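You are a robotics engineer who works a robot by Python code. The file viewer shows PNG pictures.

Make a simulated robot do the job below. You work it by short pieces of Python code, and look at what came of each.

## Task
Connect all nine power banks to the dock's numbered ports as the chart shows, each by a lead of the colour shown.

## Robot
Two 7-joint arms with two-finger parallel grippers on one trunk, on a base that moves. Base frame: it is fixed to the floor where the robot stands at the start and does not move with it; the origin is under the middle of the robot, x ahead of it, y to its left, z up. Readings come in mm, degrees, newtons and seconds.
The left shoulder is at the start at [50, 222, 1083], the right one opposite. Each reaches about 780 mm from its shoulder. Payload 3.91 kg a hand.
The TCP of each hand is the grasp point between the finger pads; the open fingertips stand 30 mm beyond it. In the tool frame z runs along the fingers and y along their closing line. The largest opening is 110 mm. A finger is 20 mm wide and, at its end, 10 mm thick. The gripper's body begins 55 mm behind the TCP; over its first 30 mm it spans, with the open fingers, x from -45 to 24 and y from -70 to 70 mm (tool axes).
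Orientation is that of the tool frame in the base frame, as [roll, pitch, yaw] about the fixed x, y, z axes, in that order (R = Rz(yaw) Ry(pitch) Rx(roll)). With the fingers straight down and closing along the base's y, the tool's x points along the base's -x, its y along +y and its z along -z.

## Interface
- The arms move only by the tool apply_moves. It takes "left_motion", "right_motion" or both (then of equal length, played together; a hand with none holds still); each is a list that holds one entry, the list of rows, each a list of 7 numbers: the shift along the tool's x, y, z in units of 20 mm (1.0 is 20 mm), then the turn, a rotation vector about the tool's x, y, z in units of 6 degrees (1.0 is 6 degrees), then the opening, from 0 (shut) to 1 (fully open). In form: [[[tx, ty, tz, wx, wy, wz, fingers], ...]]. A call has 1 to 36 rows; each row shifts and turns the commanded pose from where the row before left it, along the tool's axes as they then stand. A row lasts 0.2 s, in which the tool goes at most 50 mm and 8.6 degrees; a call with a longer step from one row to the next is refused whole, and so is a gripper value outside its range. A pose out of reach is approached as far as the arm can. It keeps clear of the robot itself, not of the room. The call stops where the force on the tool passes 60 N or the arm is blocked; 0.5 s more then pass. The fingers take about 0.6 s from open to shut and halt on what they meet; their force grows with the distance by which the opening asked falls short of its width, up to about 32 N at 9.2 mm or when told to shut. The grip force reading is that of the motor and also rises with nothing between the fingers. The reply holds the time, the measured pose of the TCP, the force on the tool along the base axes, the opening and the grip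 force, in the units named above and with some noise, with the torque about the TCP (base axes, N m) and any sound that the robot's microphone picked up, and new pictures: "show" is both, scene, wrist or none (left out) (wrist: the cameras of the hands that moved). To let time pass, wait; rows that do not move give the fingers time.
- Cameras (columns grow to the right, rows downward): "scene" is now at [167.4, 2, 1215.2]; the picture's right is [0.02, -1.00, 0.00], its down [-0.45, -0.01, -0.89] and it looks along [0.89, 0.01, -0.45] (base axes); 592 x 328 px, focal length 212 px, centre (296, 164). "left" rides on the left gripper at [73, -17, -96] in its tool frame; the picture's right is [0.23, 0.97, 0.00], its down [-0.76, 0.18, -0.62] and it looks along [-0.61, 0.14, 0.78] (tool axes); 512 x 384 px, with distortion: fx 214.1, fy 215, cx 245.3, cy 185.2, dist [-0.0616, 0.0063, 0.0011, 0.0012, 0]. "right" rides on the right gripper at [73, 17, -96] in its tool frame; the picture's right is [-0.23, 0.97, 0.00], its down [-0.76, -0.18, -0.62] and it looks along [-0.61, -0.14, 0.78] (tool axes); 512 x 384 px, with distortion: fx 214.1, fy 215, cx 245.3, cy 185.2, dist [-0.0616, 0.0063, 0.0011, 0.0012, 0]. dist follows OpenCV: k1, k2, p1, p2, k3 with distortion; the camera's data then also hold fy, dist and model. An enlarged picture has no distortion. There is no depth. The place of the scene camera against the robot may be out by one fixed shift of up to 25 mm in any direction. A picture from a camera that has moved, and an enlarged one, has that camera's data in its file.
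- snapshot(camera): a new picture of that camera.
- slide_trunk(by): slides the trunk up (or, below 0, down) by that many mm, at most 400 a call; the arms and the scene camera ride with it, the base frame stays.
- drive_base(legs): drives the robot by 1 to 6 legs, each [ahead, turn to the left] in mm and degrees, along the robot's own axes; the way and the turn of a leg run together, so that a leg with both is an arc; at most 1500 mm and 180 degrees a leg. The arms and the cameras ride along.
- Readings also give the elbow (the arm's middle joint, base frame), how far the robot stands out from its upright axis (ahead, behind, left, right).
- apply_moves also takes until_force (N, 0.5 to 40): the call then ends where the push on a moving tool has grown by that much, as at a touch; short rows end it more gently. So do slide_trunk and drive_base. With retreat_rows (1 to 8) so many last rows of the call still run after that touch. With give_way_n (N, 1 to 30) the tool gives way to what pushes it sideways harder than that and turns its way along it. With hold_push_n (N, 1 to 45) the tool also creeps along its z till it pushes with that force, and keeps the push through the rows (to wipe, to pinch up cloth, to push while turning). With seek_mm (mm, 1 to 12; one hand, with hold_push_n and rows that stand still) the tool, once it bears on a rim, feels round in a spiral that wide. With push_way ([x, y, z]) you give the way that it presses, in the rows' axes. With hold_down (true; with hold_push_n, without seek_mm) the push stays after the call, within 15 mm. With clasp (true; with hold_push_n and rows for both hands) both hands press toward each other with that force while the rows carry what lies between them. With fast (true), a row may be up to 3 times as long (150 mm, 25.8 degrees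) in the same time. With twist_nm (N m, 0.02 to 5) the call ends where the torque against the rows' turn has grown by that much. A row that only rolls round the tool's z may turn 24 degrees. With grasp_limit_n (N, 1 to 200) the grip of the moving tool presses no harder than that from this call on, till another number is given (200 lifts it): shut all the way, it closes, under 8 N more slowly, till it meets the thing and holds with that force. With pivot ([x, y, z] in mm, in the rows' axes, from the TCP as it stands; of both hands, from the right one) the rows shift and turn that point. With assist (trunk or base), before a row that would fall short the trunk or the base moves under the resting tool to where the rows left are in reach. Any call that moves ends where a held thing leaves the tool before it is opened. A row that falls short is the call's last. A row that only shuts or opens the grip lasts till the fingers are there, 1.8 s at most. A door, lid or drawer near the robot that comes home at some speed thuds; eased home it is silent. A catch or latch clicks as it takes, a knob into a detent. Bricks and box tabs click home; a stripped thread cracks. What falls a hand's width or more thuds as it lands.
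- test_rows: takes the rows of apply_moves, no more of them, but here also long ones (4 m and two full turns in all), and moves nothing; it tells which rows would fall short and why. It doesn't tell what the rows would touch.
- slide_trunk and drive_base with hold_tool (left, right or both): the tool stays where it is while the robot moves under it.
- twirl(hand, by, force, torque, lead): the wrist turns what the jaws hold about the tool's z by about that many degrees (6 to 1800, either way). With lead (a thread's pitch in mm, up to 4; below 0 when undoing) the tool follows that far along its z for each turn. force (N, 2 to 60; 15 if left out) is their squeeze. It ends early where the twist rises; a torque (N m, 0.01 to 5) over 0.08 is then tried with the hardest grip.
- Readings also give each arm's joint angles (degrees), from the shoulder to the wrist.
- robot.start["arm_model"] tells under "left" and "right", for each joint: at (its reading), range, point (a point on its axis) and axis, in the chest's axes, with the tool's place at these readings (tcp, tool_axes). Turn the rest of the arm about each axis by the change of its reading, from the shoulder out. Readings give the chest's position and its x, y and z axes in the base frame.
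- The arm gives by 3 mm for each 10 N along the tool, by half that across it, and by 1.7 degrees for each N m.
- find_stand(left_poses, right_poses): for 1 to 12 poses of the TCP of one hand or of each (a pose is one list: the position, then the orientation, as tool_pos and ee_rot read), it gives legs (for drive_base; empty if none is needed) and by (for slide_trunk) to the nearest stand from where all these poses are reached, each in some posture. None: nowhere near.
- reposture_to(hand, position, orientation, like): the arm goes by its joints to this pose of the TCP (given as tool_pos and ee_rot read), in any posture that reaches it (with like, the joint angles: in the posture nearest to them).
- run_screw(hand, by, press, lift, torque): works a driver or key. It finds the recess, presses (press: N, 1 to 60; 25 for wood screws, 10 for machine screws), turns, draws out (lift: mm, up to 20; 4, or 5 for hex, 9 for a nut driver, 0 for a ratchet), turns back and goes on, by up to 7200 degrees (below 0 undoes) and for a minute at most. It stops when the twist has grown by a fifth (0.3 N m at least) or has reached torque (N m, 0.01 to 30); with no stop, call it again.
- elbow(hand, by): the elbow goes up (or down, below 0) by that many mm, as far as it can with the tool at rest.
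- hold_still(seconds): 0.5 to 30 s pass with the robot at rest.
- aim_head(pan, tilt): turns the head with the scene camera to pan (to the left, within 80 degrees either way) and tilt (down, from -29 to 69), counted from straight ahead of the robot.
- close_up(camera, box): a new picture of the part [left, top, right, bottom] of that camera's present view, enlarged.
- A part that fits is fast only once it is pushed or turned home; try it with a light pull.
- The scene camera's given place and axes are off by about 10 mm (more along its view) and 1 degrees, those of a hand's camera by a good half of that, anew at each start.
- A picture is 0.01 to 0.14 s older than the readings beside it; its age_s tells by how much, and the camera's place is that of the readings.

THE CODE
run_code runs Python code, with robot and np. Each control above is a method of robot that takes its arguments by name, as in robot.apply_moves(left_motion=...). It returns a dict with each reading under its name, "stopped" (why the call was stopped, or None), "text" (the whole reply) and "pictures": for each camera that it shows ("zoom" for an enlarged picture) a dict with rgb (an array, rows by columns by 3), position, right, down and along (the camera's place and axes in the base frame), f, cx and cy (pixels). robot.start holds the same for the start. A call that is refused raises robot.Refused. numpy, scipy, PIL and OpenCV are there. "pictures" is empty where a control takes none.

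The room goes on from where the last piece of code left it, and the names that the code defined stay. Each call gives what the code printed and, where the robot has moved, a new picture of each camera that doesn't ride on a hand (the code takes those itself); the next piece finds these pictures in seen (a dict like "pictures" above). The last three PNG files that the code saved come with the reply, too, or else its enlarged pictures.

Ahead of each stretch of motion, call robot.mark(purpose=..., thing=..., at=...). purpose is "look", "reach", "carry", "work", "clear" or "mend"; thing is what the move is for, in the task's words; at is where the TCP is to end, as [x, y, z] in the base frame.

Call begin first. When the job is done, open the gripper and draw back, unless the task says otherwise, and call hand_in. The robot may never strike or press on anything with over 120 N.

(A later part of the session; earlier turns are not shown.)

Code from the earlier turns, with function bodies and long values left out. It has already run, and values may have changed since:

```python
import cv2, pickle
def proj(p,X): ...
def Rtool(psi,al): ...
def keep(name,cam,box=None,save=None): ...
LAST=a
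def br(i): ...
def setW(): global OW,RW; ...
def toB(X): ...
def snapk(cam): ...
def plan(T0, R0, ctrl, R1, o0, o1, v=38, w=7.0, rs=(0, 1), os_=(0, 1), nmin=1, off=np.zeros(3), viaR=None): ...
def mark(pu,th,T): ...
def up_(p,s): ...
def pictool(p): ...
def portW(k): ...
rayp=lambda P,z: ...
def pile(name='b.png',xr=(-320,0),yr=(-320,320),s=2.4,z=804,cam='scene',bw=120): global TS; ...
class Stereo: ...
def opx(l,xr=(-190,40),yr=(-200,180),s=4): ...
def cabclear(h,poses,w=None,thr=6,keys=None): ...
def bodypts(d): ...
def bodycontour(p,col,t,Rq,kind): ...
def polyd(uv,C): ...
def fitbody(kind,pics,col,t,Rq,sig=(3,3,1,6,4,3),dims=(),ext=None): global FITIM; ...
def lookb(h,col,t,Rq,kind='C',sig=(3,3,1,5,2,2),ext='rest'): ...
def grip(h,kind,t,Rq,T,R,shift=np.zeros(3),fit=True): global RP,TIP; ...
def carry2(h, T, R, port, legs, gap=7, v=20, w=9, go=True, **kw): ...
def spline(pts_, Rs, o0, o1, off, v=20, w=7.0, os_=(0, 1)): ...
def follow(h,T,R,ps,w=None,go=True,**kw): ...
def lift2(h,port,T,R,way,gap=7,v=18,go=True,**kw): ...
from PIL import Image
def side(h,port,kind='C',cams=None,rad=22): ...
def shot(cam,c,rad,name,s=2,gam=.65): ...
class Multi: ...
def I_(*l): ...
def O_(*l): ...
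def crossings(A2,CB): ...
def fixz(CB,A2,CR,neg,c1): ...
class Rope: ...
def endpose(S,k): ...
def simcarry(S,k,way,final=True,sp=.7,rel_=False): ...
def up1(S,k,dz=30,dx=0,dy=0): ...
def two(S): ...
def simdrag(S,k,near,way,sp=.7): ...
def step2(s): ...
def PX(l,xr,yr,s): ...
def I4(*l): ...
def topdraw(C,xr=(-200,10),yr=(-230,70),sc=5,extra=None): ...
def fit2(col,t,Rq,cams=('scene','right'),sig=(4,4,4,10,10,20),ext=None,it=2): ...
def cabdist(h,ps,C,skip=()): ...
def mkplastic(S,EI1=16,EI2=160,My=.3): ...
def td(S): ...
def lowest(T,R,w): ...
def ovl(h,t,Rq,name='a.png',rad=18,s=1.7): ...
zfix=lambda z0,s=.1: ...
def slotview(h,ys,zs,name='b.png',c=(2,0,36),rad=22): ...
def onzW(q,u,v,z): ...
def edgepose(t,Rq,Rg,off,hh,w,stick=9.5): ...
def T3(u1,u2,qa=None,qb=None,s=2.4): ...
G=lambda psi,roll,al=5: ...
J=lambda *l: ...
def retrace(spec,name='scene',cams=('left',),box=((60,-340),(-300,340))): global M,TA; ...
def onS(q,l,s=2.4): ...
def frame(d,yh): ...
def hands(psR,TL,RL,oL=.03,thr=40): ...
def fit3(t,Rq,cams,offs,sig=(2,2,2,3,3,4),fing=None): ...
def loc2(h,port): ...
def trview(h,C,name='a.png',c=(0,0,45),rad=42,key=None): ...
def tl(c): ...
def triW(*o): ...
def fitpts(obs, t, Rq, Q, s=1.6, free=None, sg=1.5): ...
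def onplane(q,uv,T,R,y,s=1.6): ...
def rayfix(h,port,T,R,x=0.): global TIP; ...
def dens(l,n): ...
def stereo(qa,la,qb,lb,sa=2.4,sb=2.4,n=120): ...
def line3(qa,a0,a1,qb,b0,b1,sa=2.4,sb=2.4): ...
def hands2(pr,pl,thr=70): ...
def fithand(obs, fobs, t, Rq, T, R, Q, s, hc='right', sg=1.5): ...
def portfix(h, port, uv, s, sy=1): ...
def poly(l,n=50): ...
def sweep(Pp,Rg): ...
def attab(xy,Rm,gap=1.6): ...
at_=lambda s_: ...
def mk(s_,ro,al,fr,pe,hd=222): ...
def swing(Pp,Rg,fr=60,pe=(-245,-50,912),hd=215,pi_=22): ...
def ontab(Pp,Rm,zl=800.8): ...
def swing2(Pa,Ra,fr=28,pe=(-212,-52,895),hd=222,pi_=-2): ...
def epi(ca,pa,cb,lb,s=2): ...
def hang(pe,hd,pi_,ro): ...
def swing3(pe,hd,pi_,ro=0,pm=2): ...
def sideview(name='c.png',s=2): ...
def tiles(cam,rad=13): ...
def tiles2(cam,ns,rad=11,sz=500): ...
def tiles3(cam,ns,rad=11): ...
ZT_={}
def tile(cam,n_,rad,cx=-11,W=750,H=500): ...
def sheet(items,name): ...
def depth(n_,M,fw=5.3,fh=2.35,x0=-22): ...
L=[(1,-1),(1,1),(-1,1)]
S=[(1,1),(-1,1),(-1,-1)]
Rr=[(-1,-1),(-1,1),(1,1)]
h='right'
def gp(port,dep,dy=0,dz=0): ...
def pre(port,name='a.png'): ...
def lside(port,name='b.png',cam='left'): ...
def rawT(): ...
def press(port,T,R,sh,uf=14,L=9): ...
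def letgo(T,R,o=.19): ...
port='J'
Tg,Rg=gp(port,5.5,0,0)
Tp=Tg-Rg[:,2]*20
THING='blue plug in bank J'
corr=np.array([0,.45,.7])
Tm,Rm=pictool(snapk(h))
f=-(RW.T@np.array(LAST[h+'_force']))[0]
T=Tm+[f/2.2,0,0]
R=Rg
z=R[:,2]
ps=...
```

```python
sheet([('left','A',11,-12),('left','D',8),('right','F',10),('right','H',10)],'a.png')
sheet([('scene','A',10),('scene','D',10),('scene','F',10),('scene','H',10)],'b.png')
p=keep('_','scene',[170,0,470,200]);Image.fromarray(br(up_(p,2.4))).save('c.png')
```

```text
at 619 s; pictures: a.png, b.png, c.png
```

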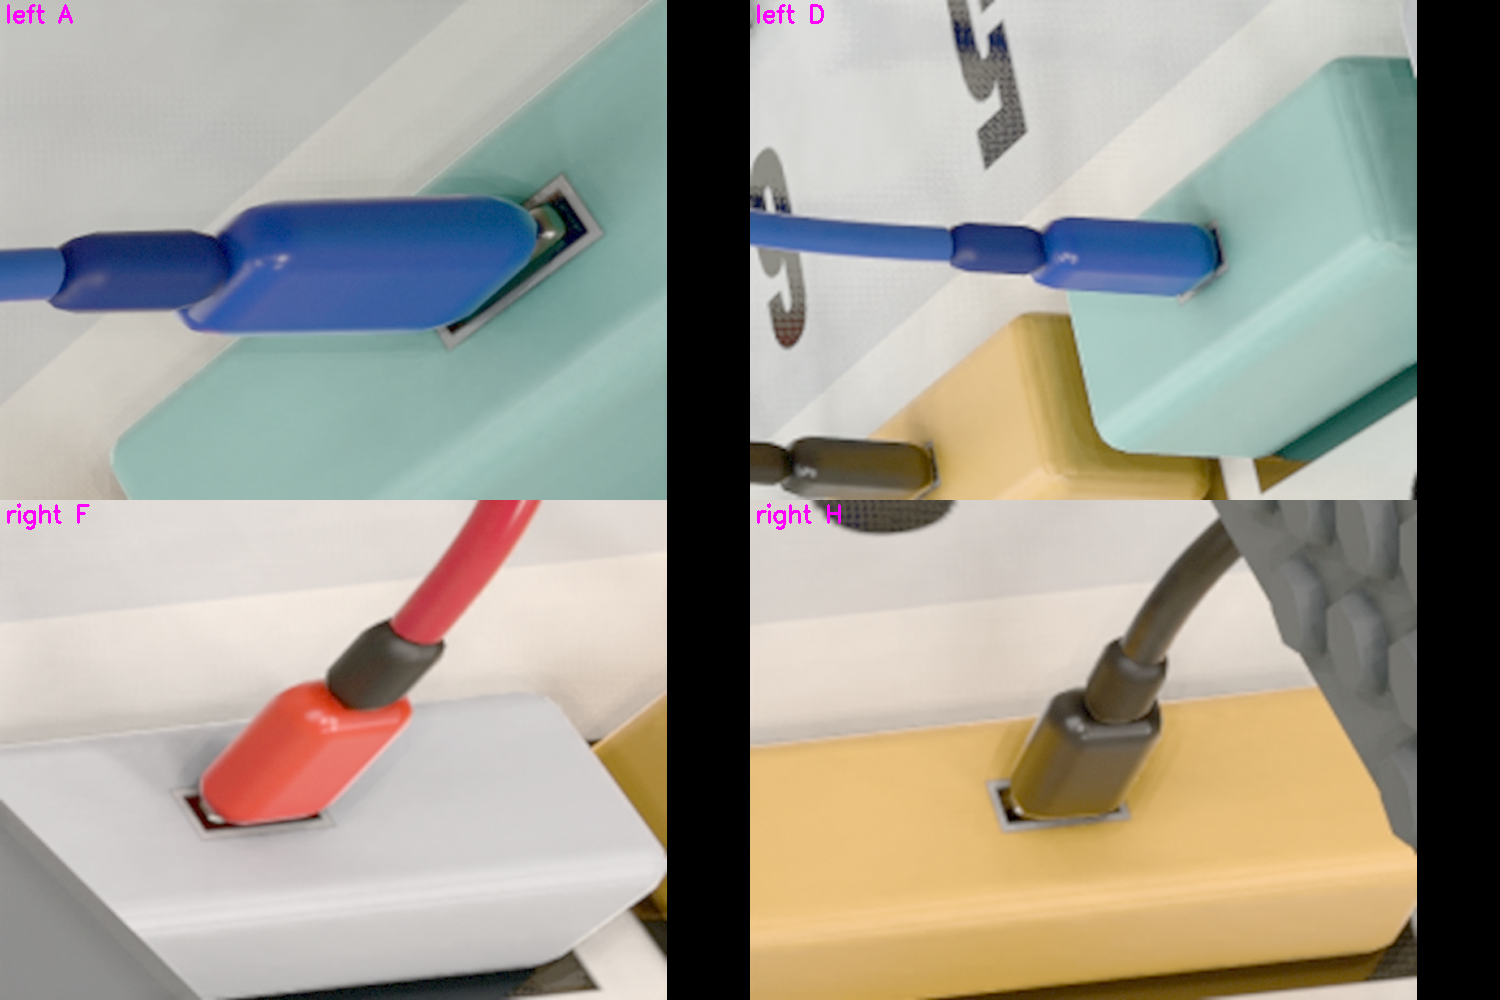

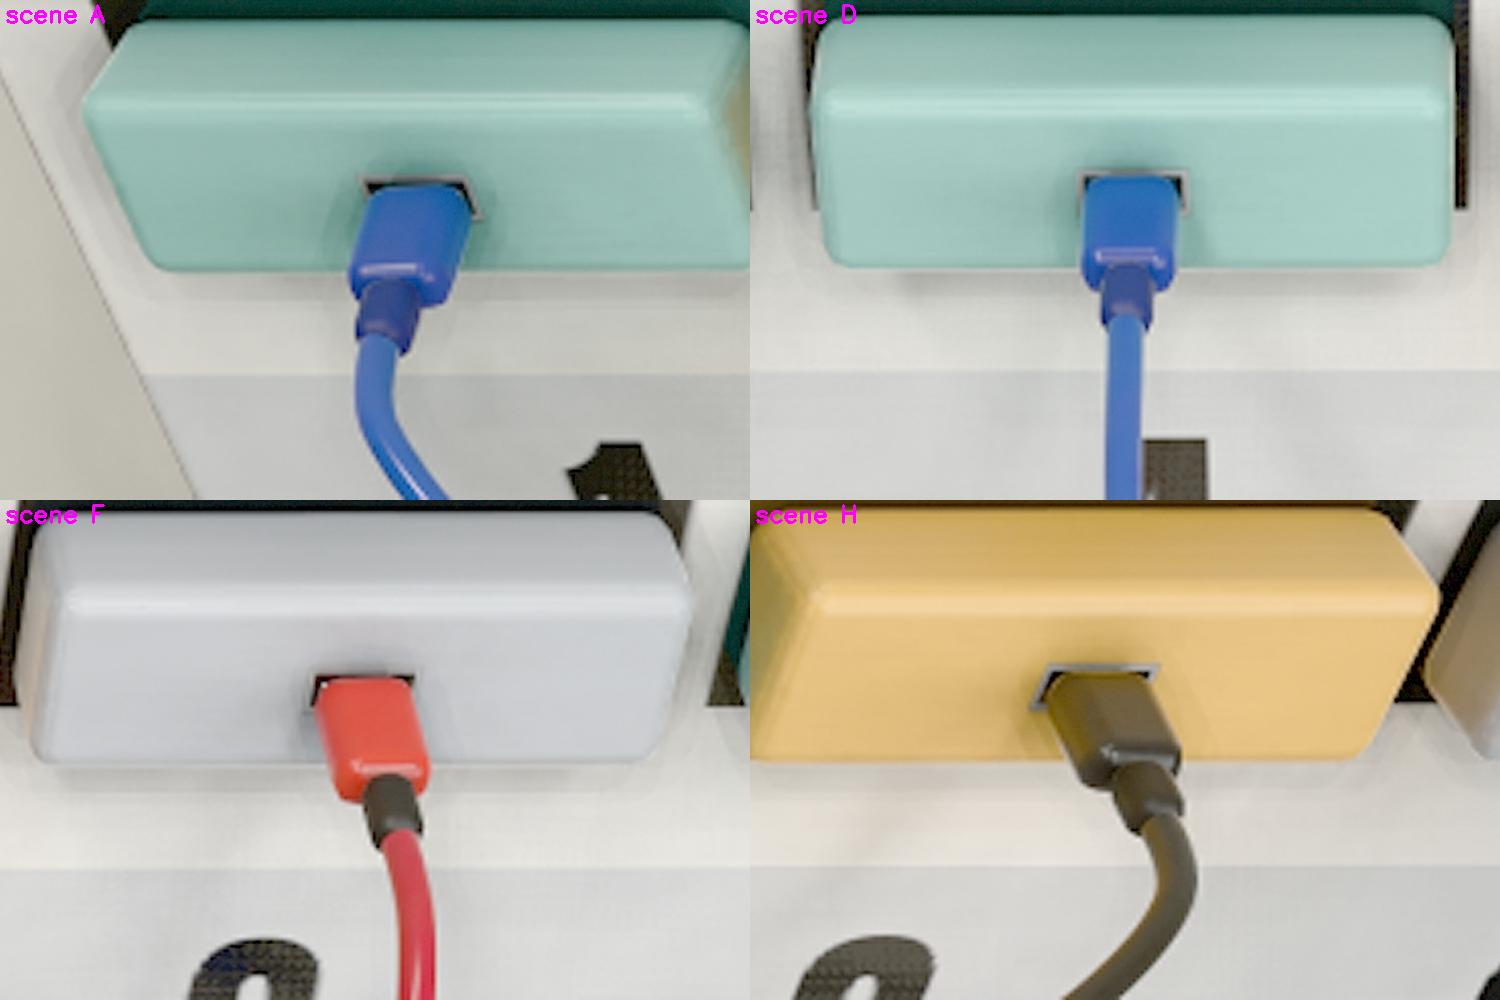

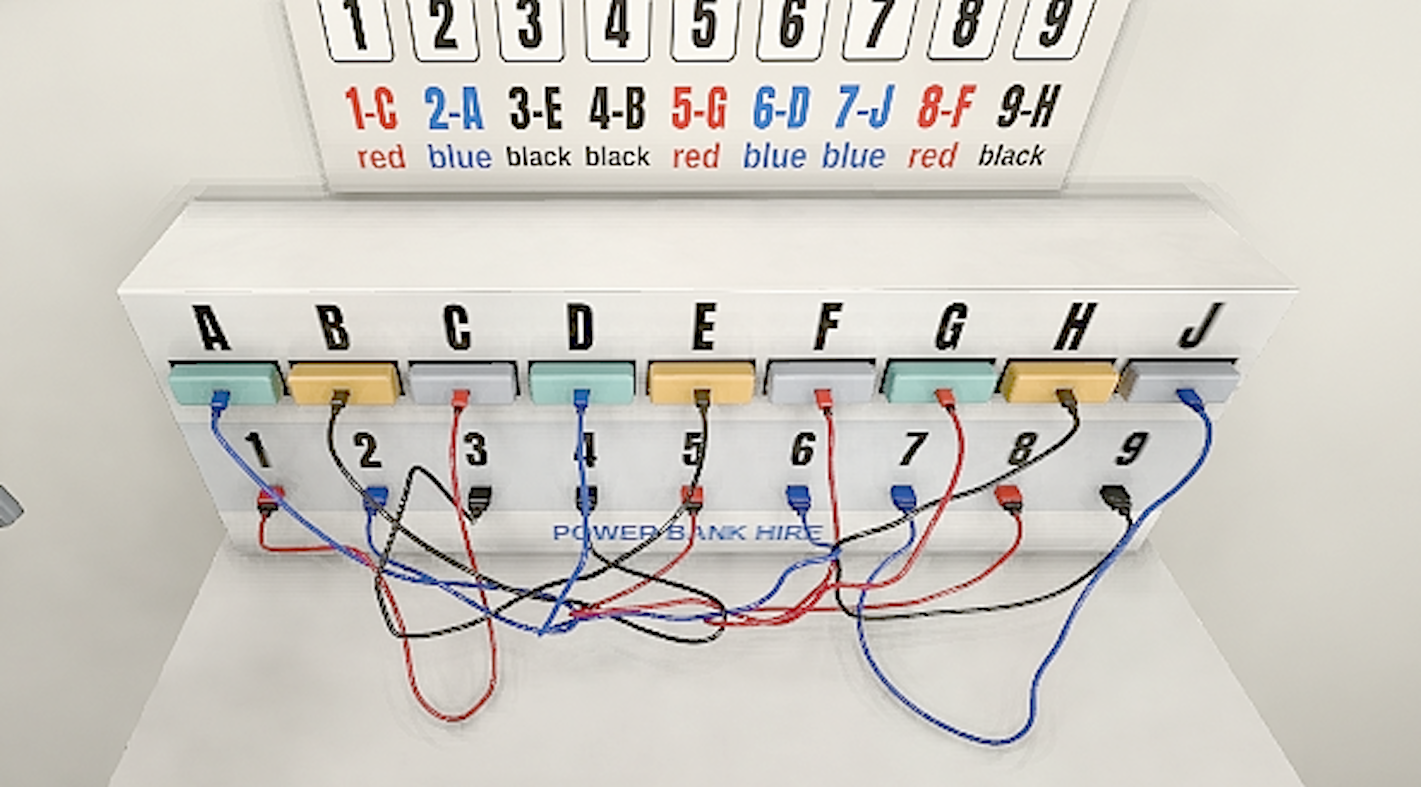

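```python
depth('A',{'left':(list(zip(L,[(564,172),(605,234),(451,352)])),(60,273)),'scene':(list(zip(S,[(358,175),(468,175),(485,221)])),(380,342))})
depth('D',{'left':(list(zip(L,[(1218,222),(1228,266),(1182,305)])),(952,246)),'scene':(list(zip(S,[(1078,170),(1189,170),(1190,215)])),(1126,322))})
depth('F',{'right':(list(zip(Rr,[(169,790),(201,840),(338,829)])),(417,631)),'scene':([((1,1),(312,670)),((-1,1),(423,670)),((1,-1),(302,715))],(399,837))})
depth('H',{'right':(list(zip(Rr,[(985,781),(1002,833),(1133,821)])),(1143,649)),'scene':([((1,1),(1048,663)),((-1,1),(1162,663)),((1,-1),(1027,712))],(1164,821))})
```

```text
A [-22.08  -2.36  -1.77] res [ 0.5  0.8 -0.2  1.4] frame spread 1.9
D [-21.8    0.18  -0.36] res [ 0.7  1.2 -0.1  1.4] frame spread 1.2
F [-22.28  -0.17  -2.  ] res [ 0.3  4.  -0.2  4.6] frame spread 1.2
H [-22.65   1.27  -0.51] res [ 0.2  3.1 -0.2  3.4] frame spread 3.6
at 619 s; pictures: none, as the robot has not moved
```

```python
def big(cam,n_,rad,half=190,k=2):
    t_=tile(cam,n_,rad,-11);q,s,xo=ZT_[cam,n_];c=(proj(q,toB(portW(n_)+[-11,0,0]))[0]+.5-[xo,0])*s-.5
    u0=int(c[0]-125);v0=int(c[1]-125);im=cv2.resize(t_[v0:v0+250,u0:u0+250],(750,750),interpolation=cv2.INTER_CUBIC);BG[cam,n_]=(u0,v0)
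    cv2.putText(im,cam+' '+n_,(5,22),0,.8,(255,0,255),2);return im
BG={}
for nm,n_ in [('a.png','H'),('b.png','J'),('c.png','F')]:
    Image.fromarray(np.hstack([big('scene',n_,10),big('right',n_,13)])).save(nm)
```

```text
at 619 s; pictures: a.png, b.png, c.png
```

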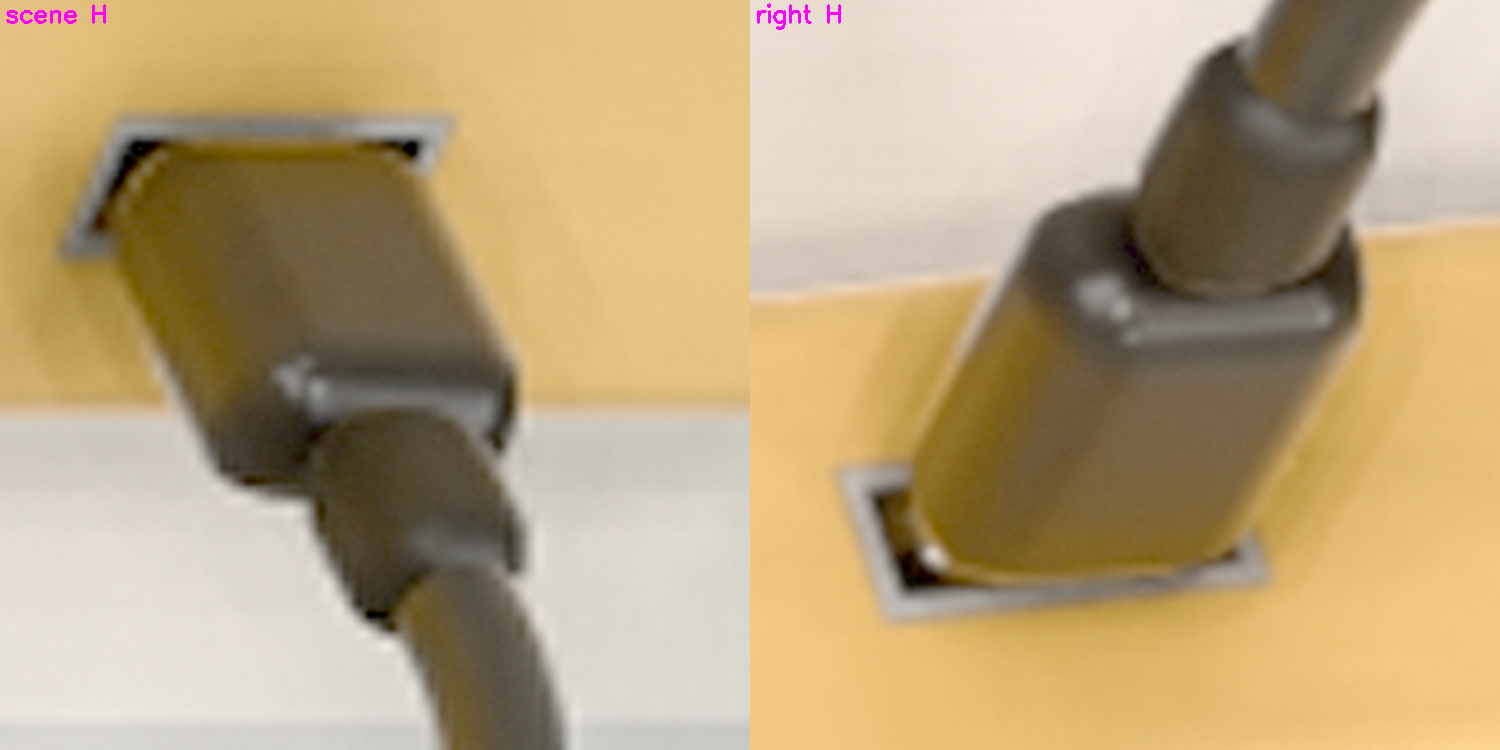

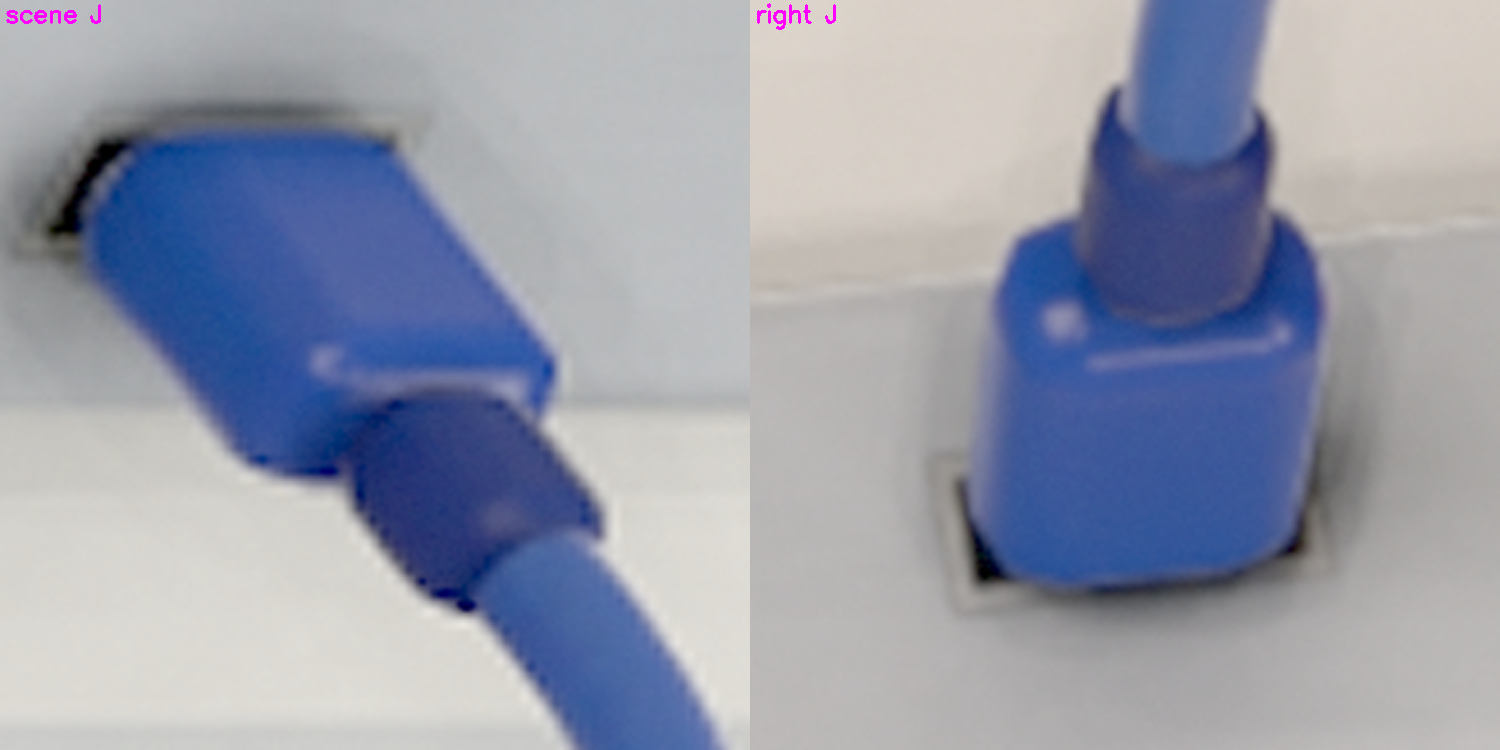

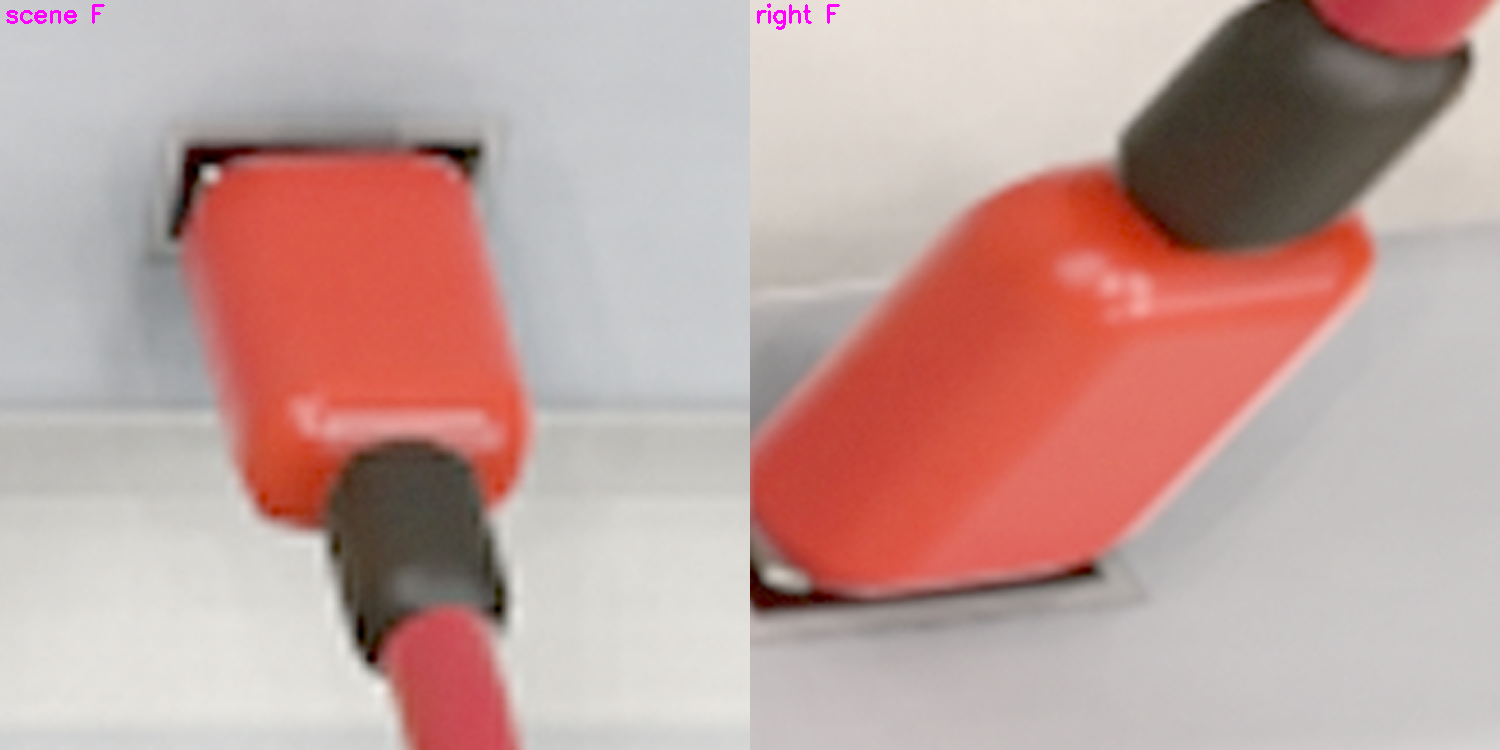

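```python
shot('scene',(-110,-45,855),52,'a.png',2.4)
shot('scene',(-110,85,862),52,'b.png',2.4)
shot('right',(-110,-30,855),55,'c.png',2.2)
```

```text
at 619 s; pictures: a.png, b.png, c.png
```

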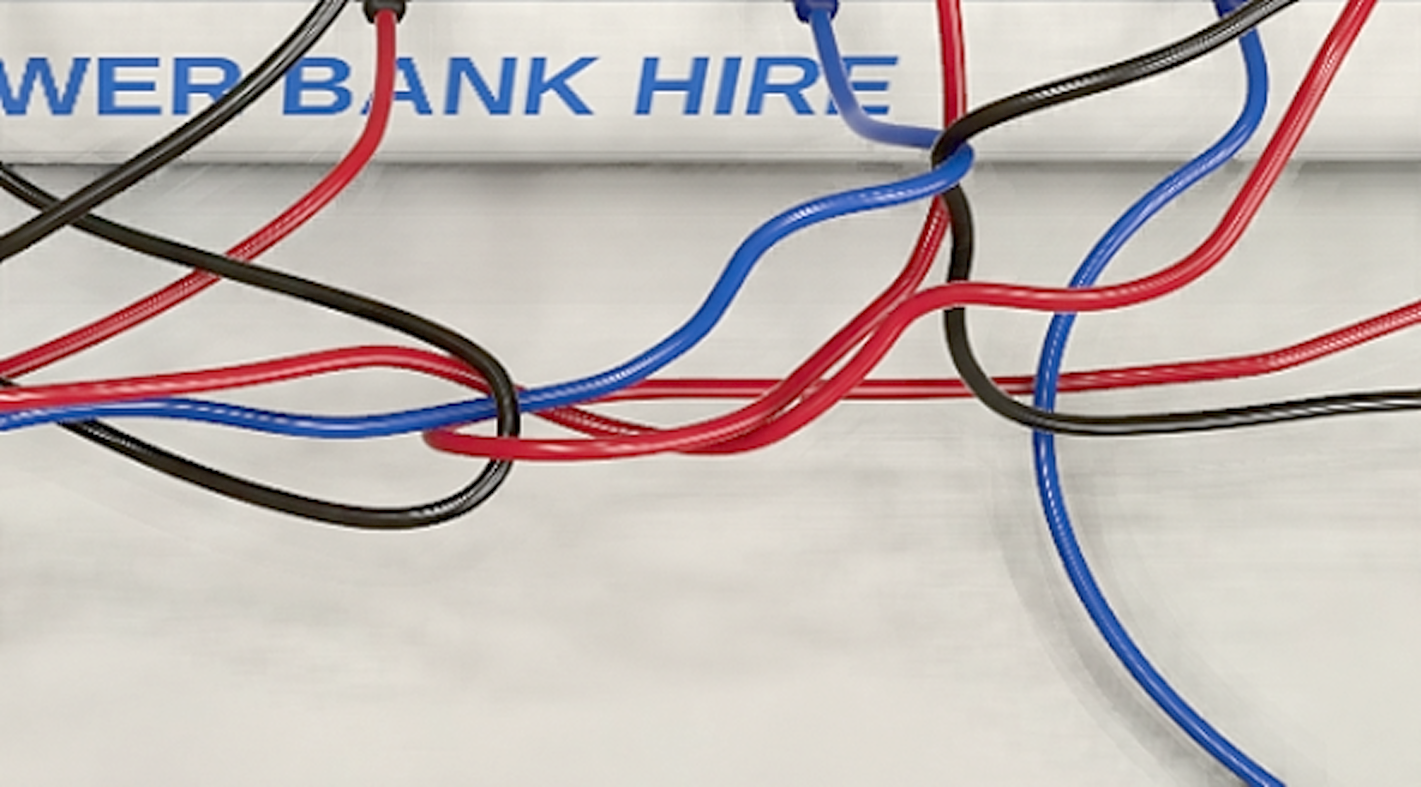

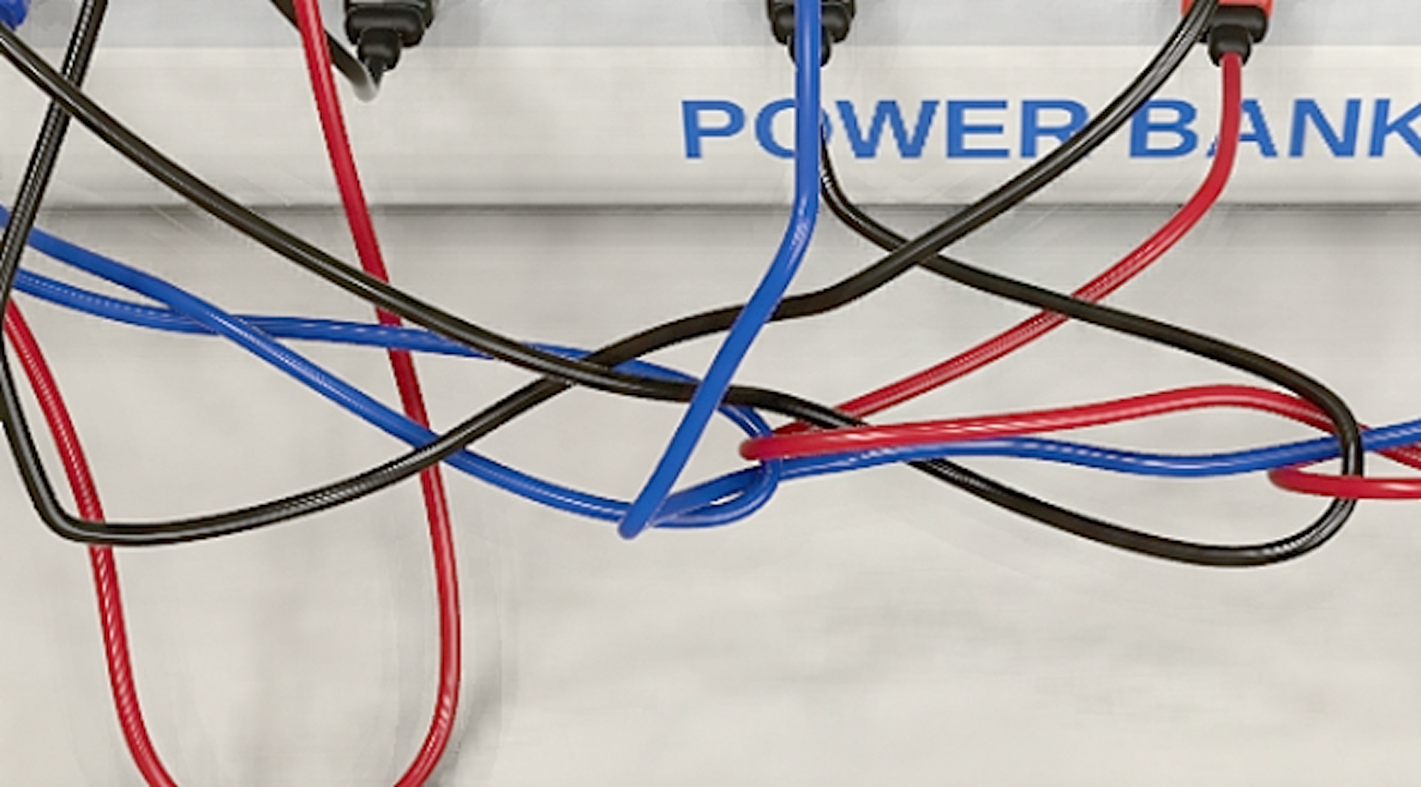

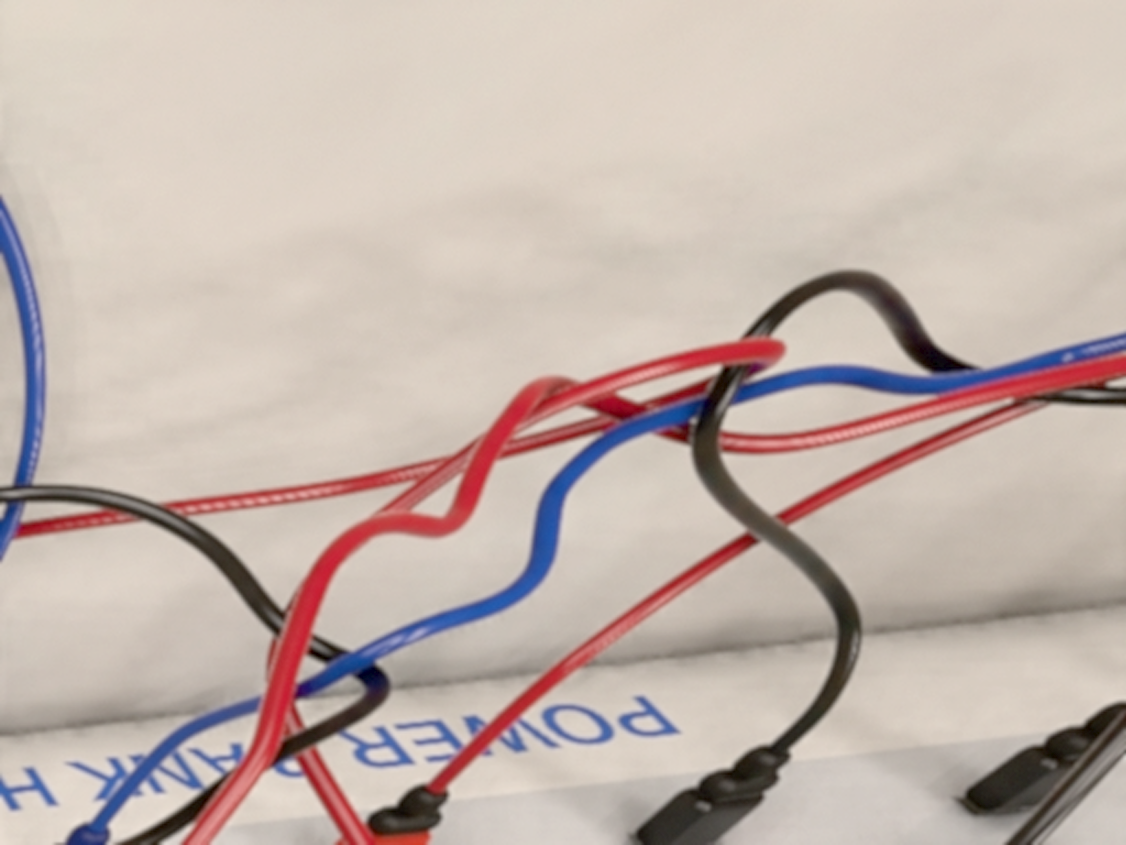

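Request:
hand_in()

```text
Handed in.
```

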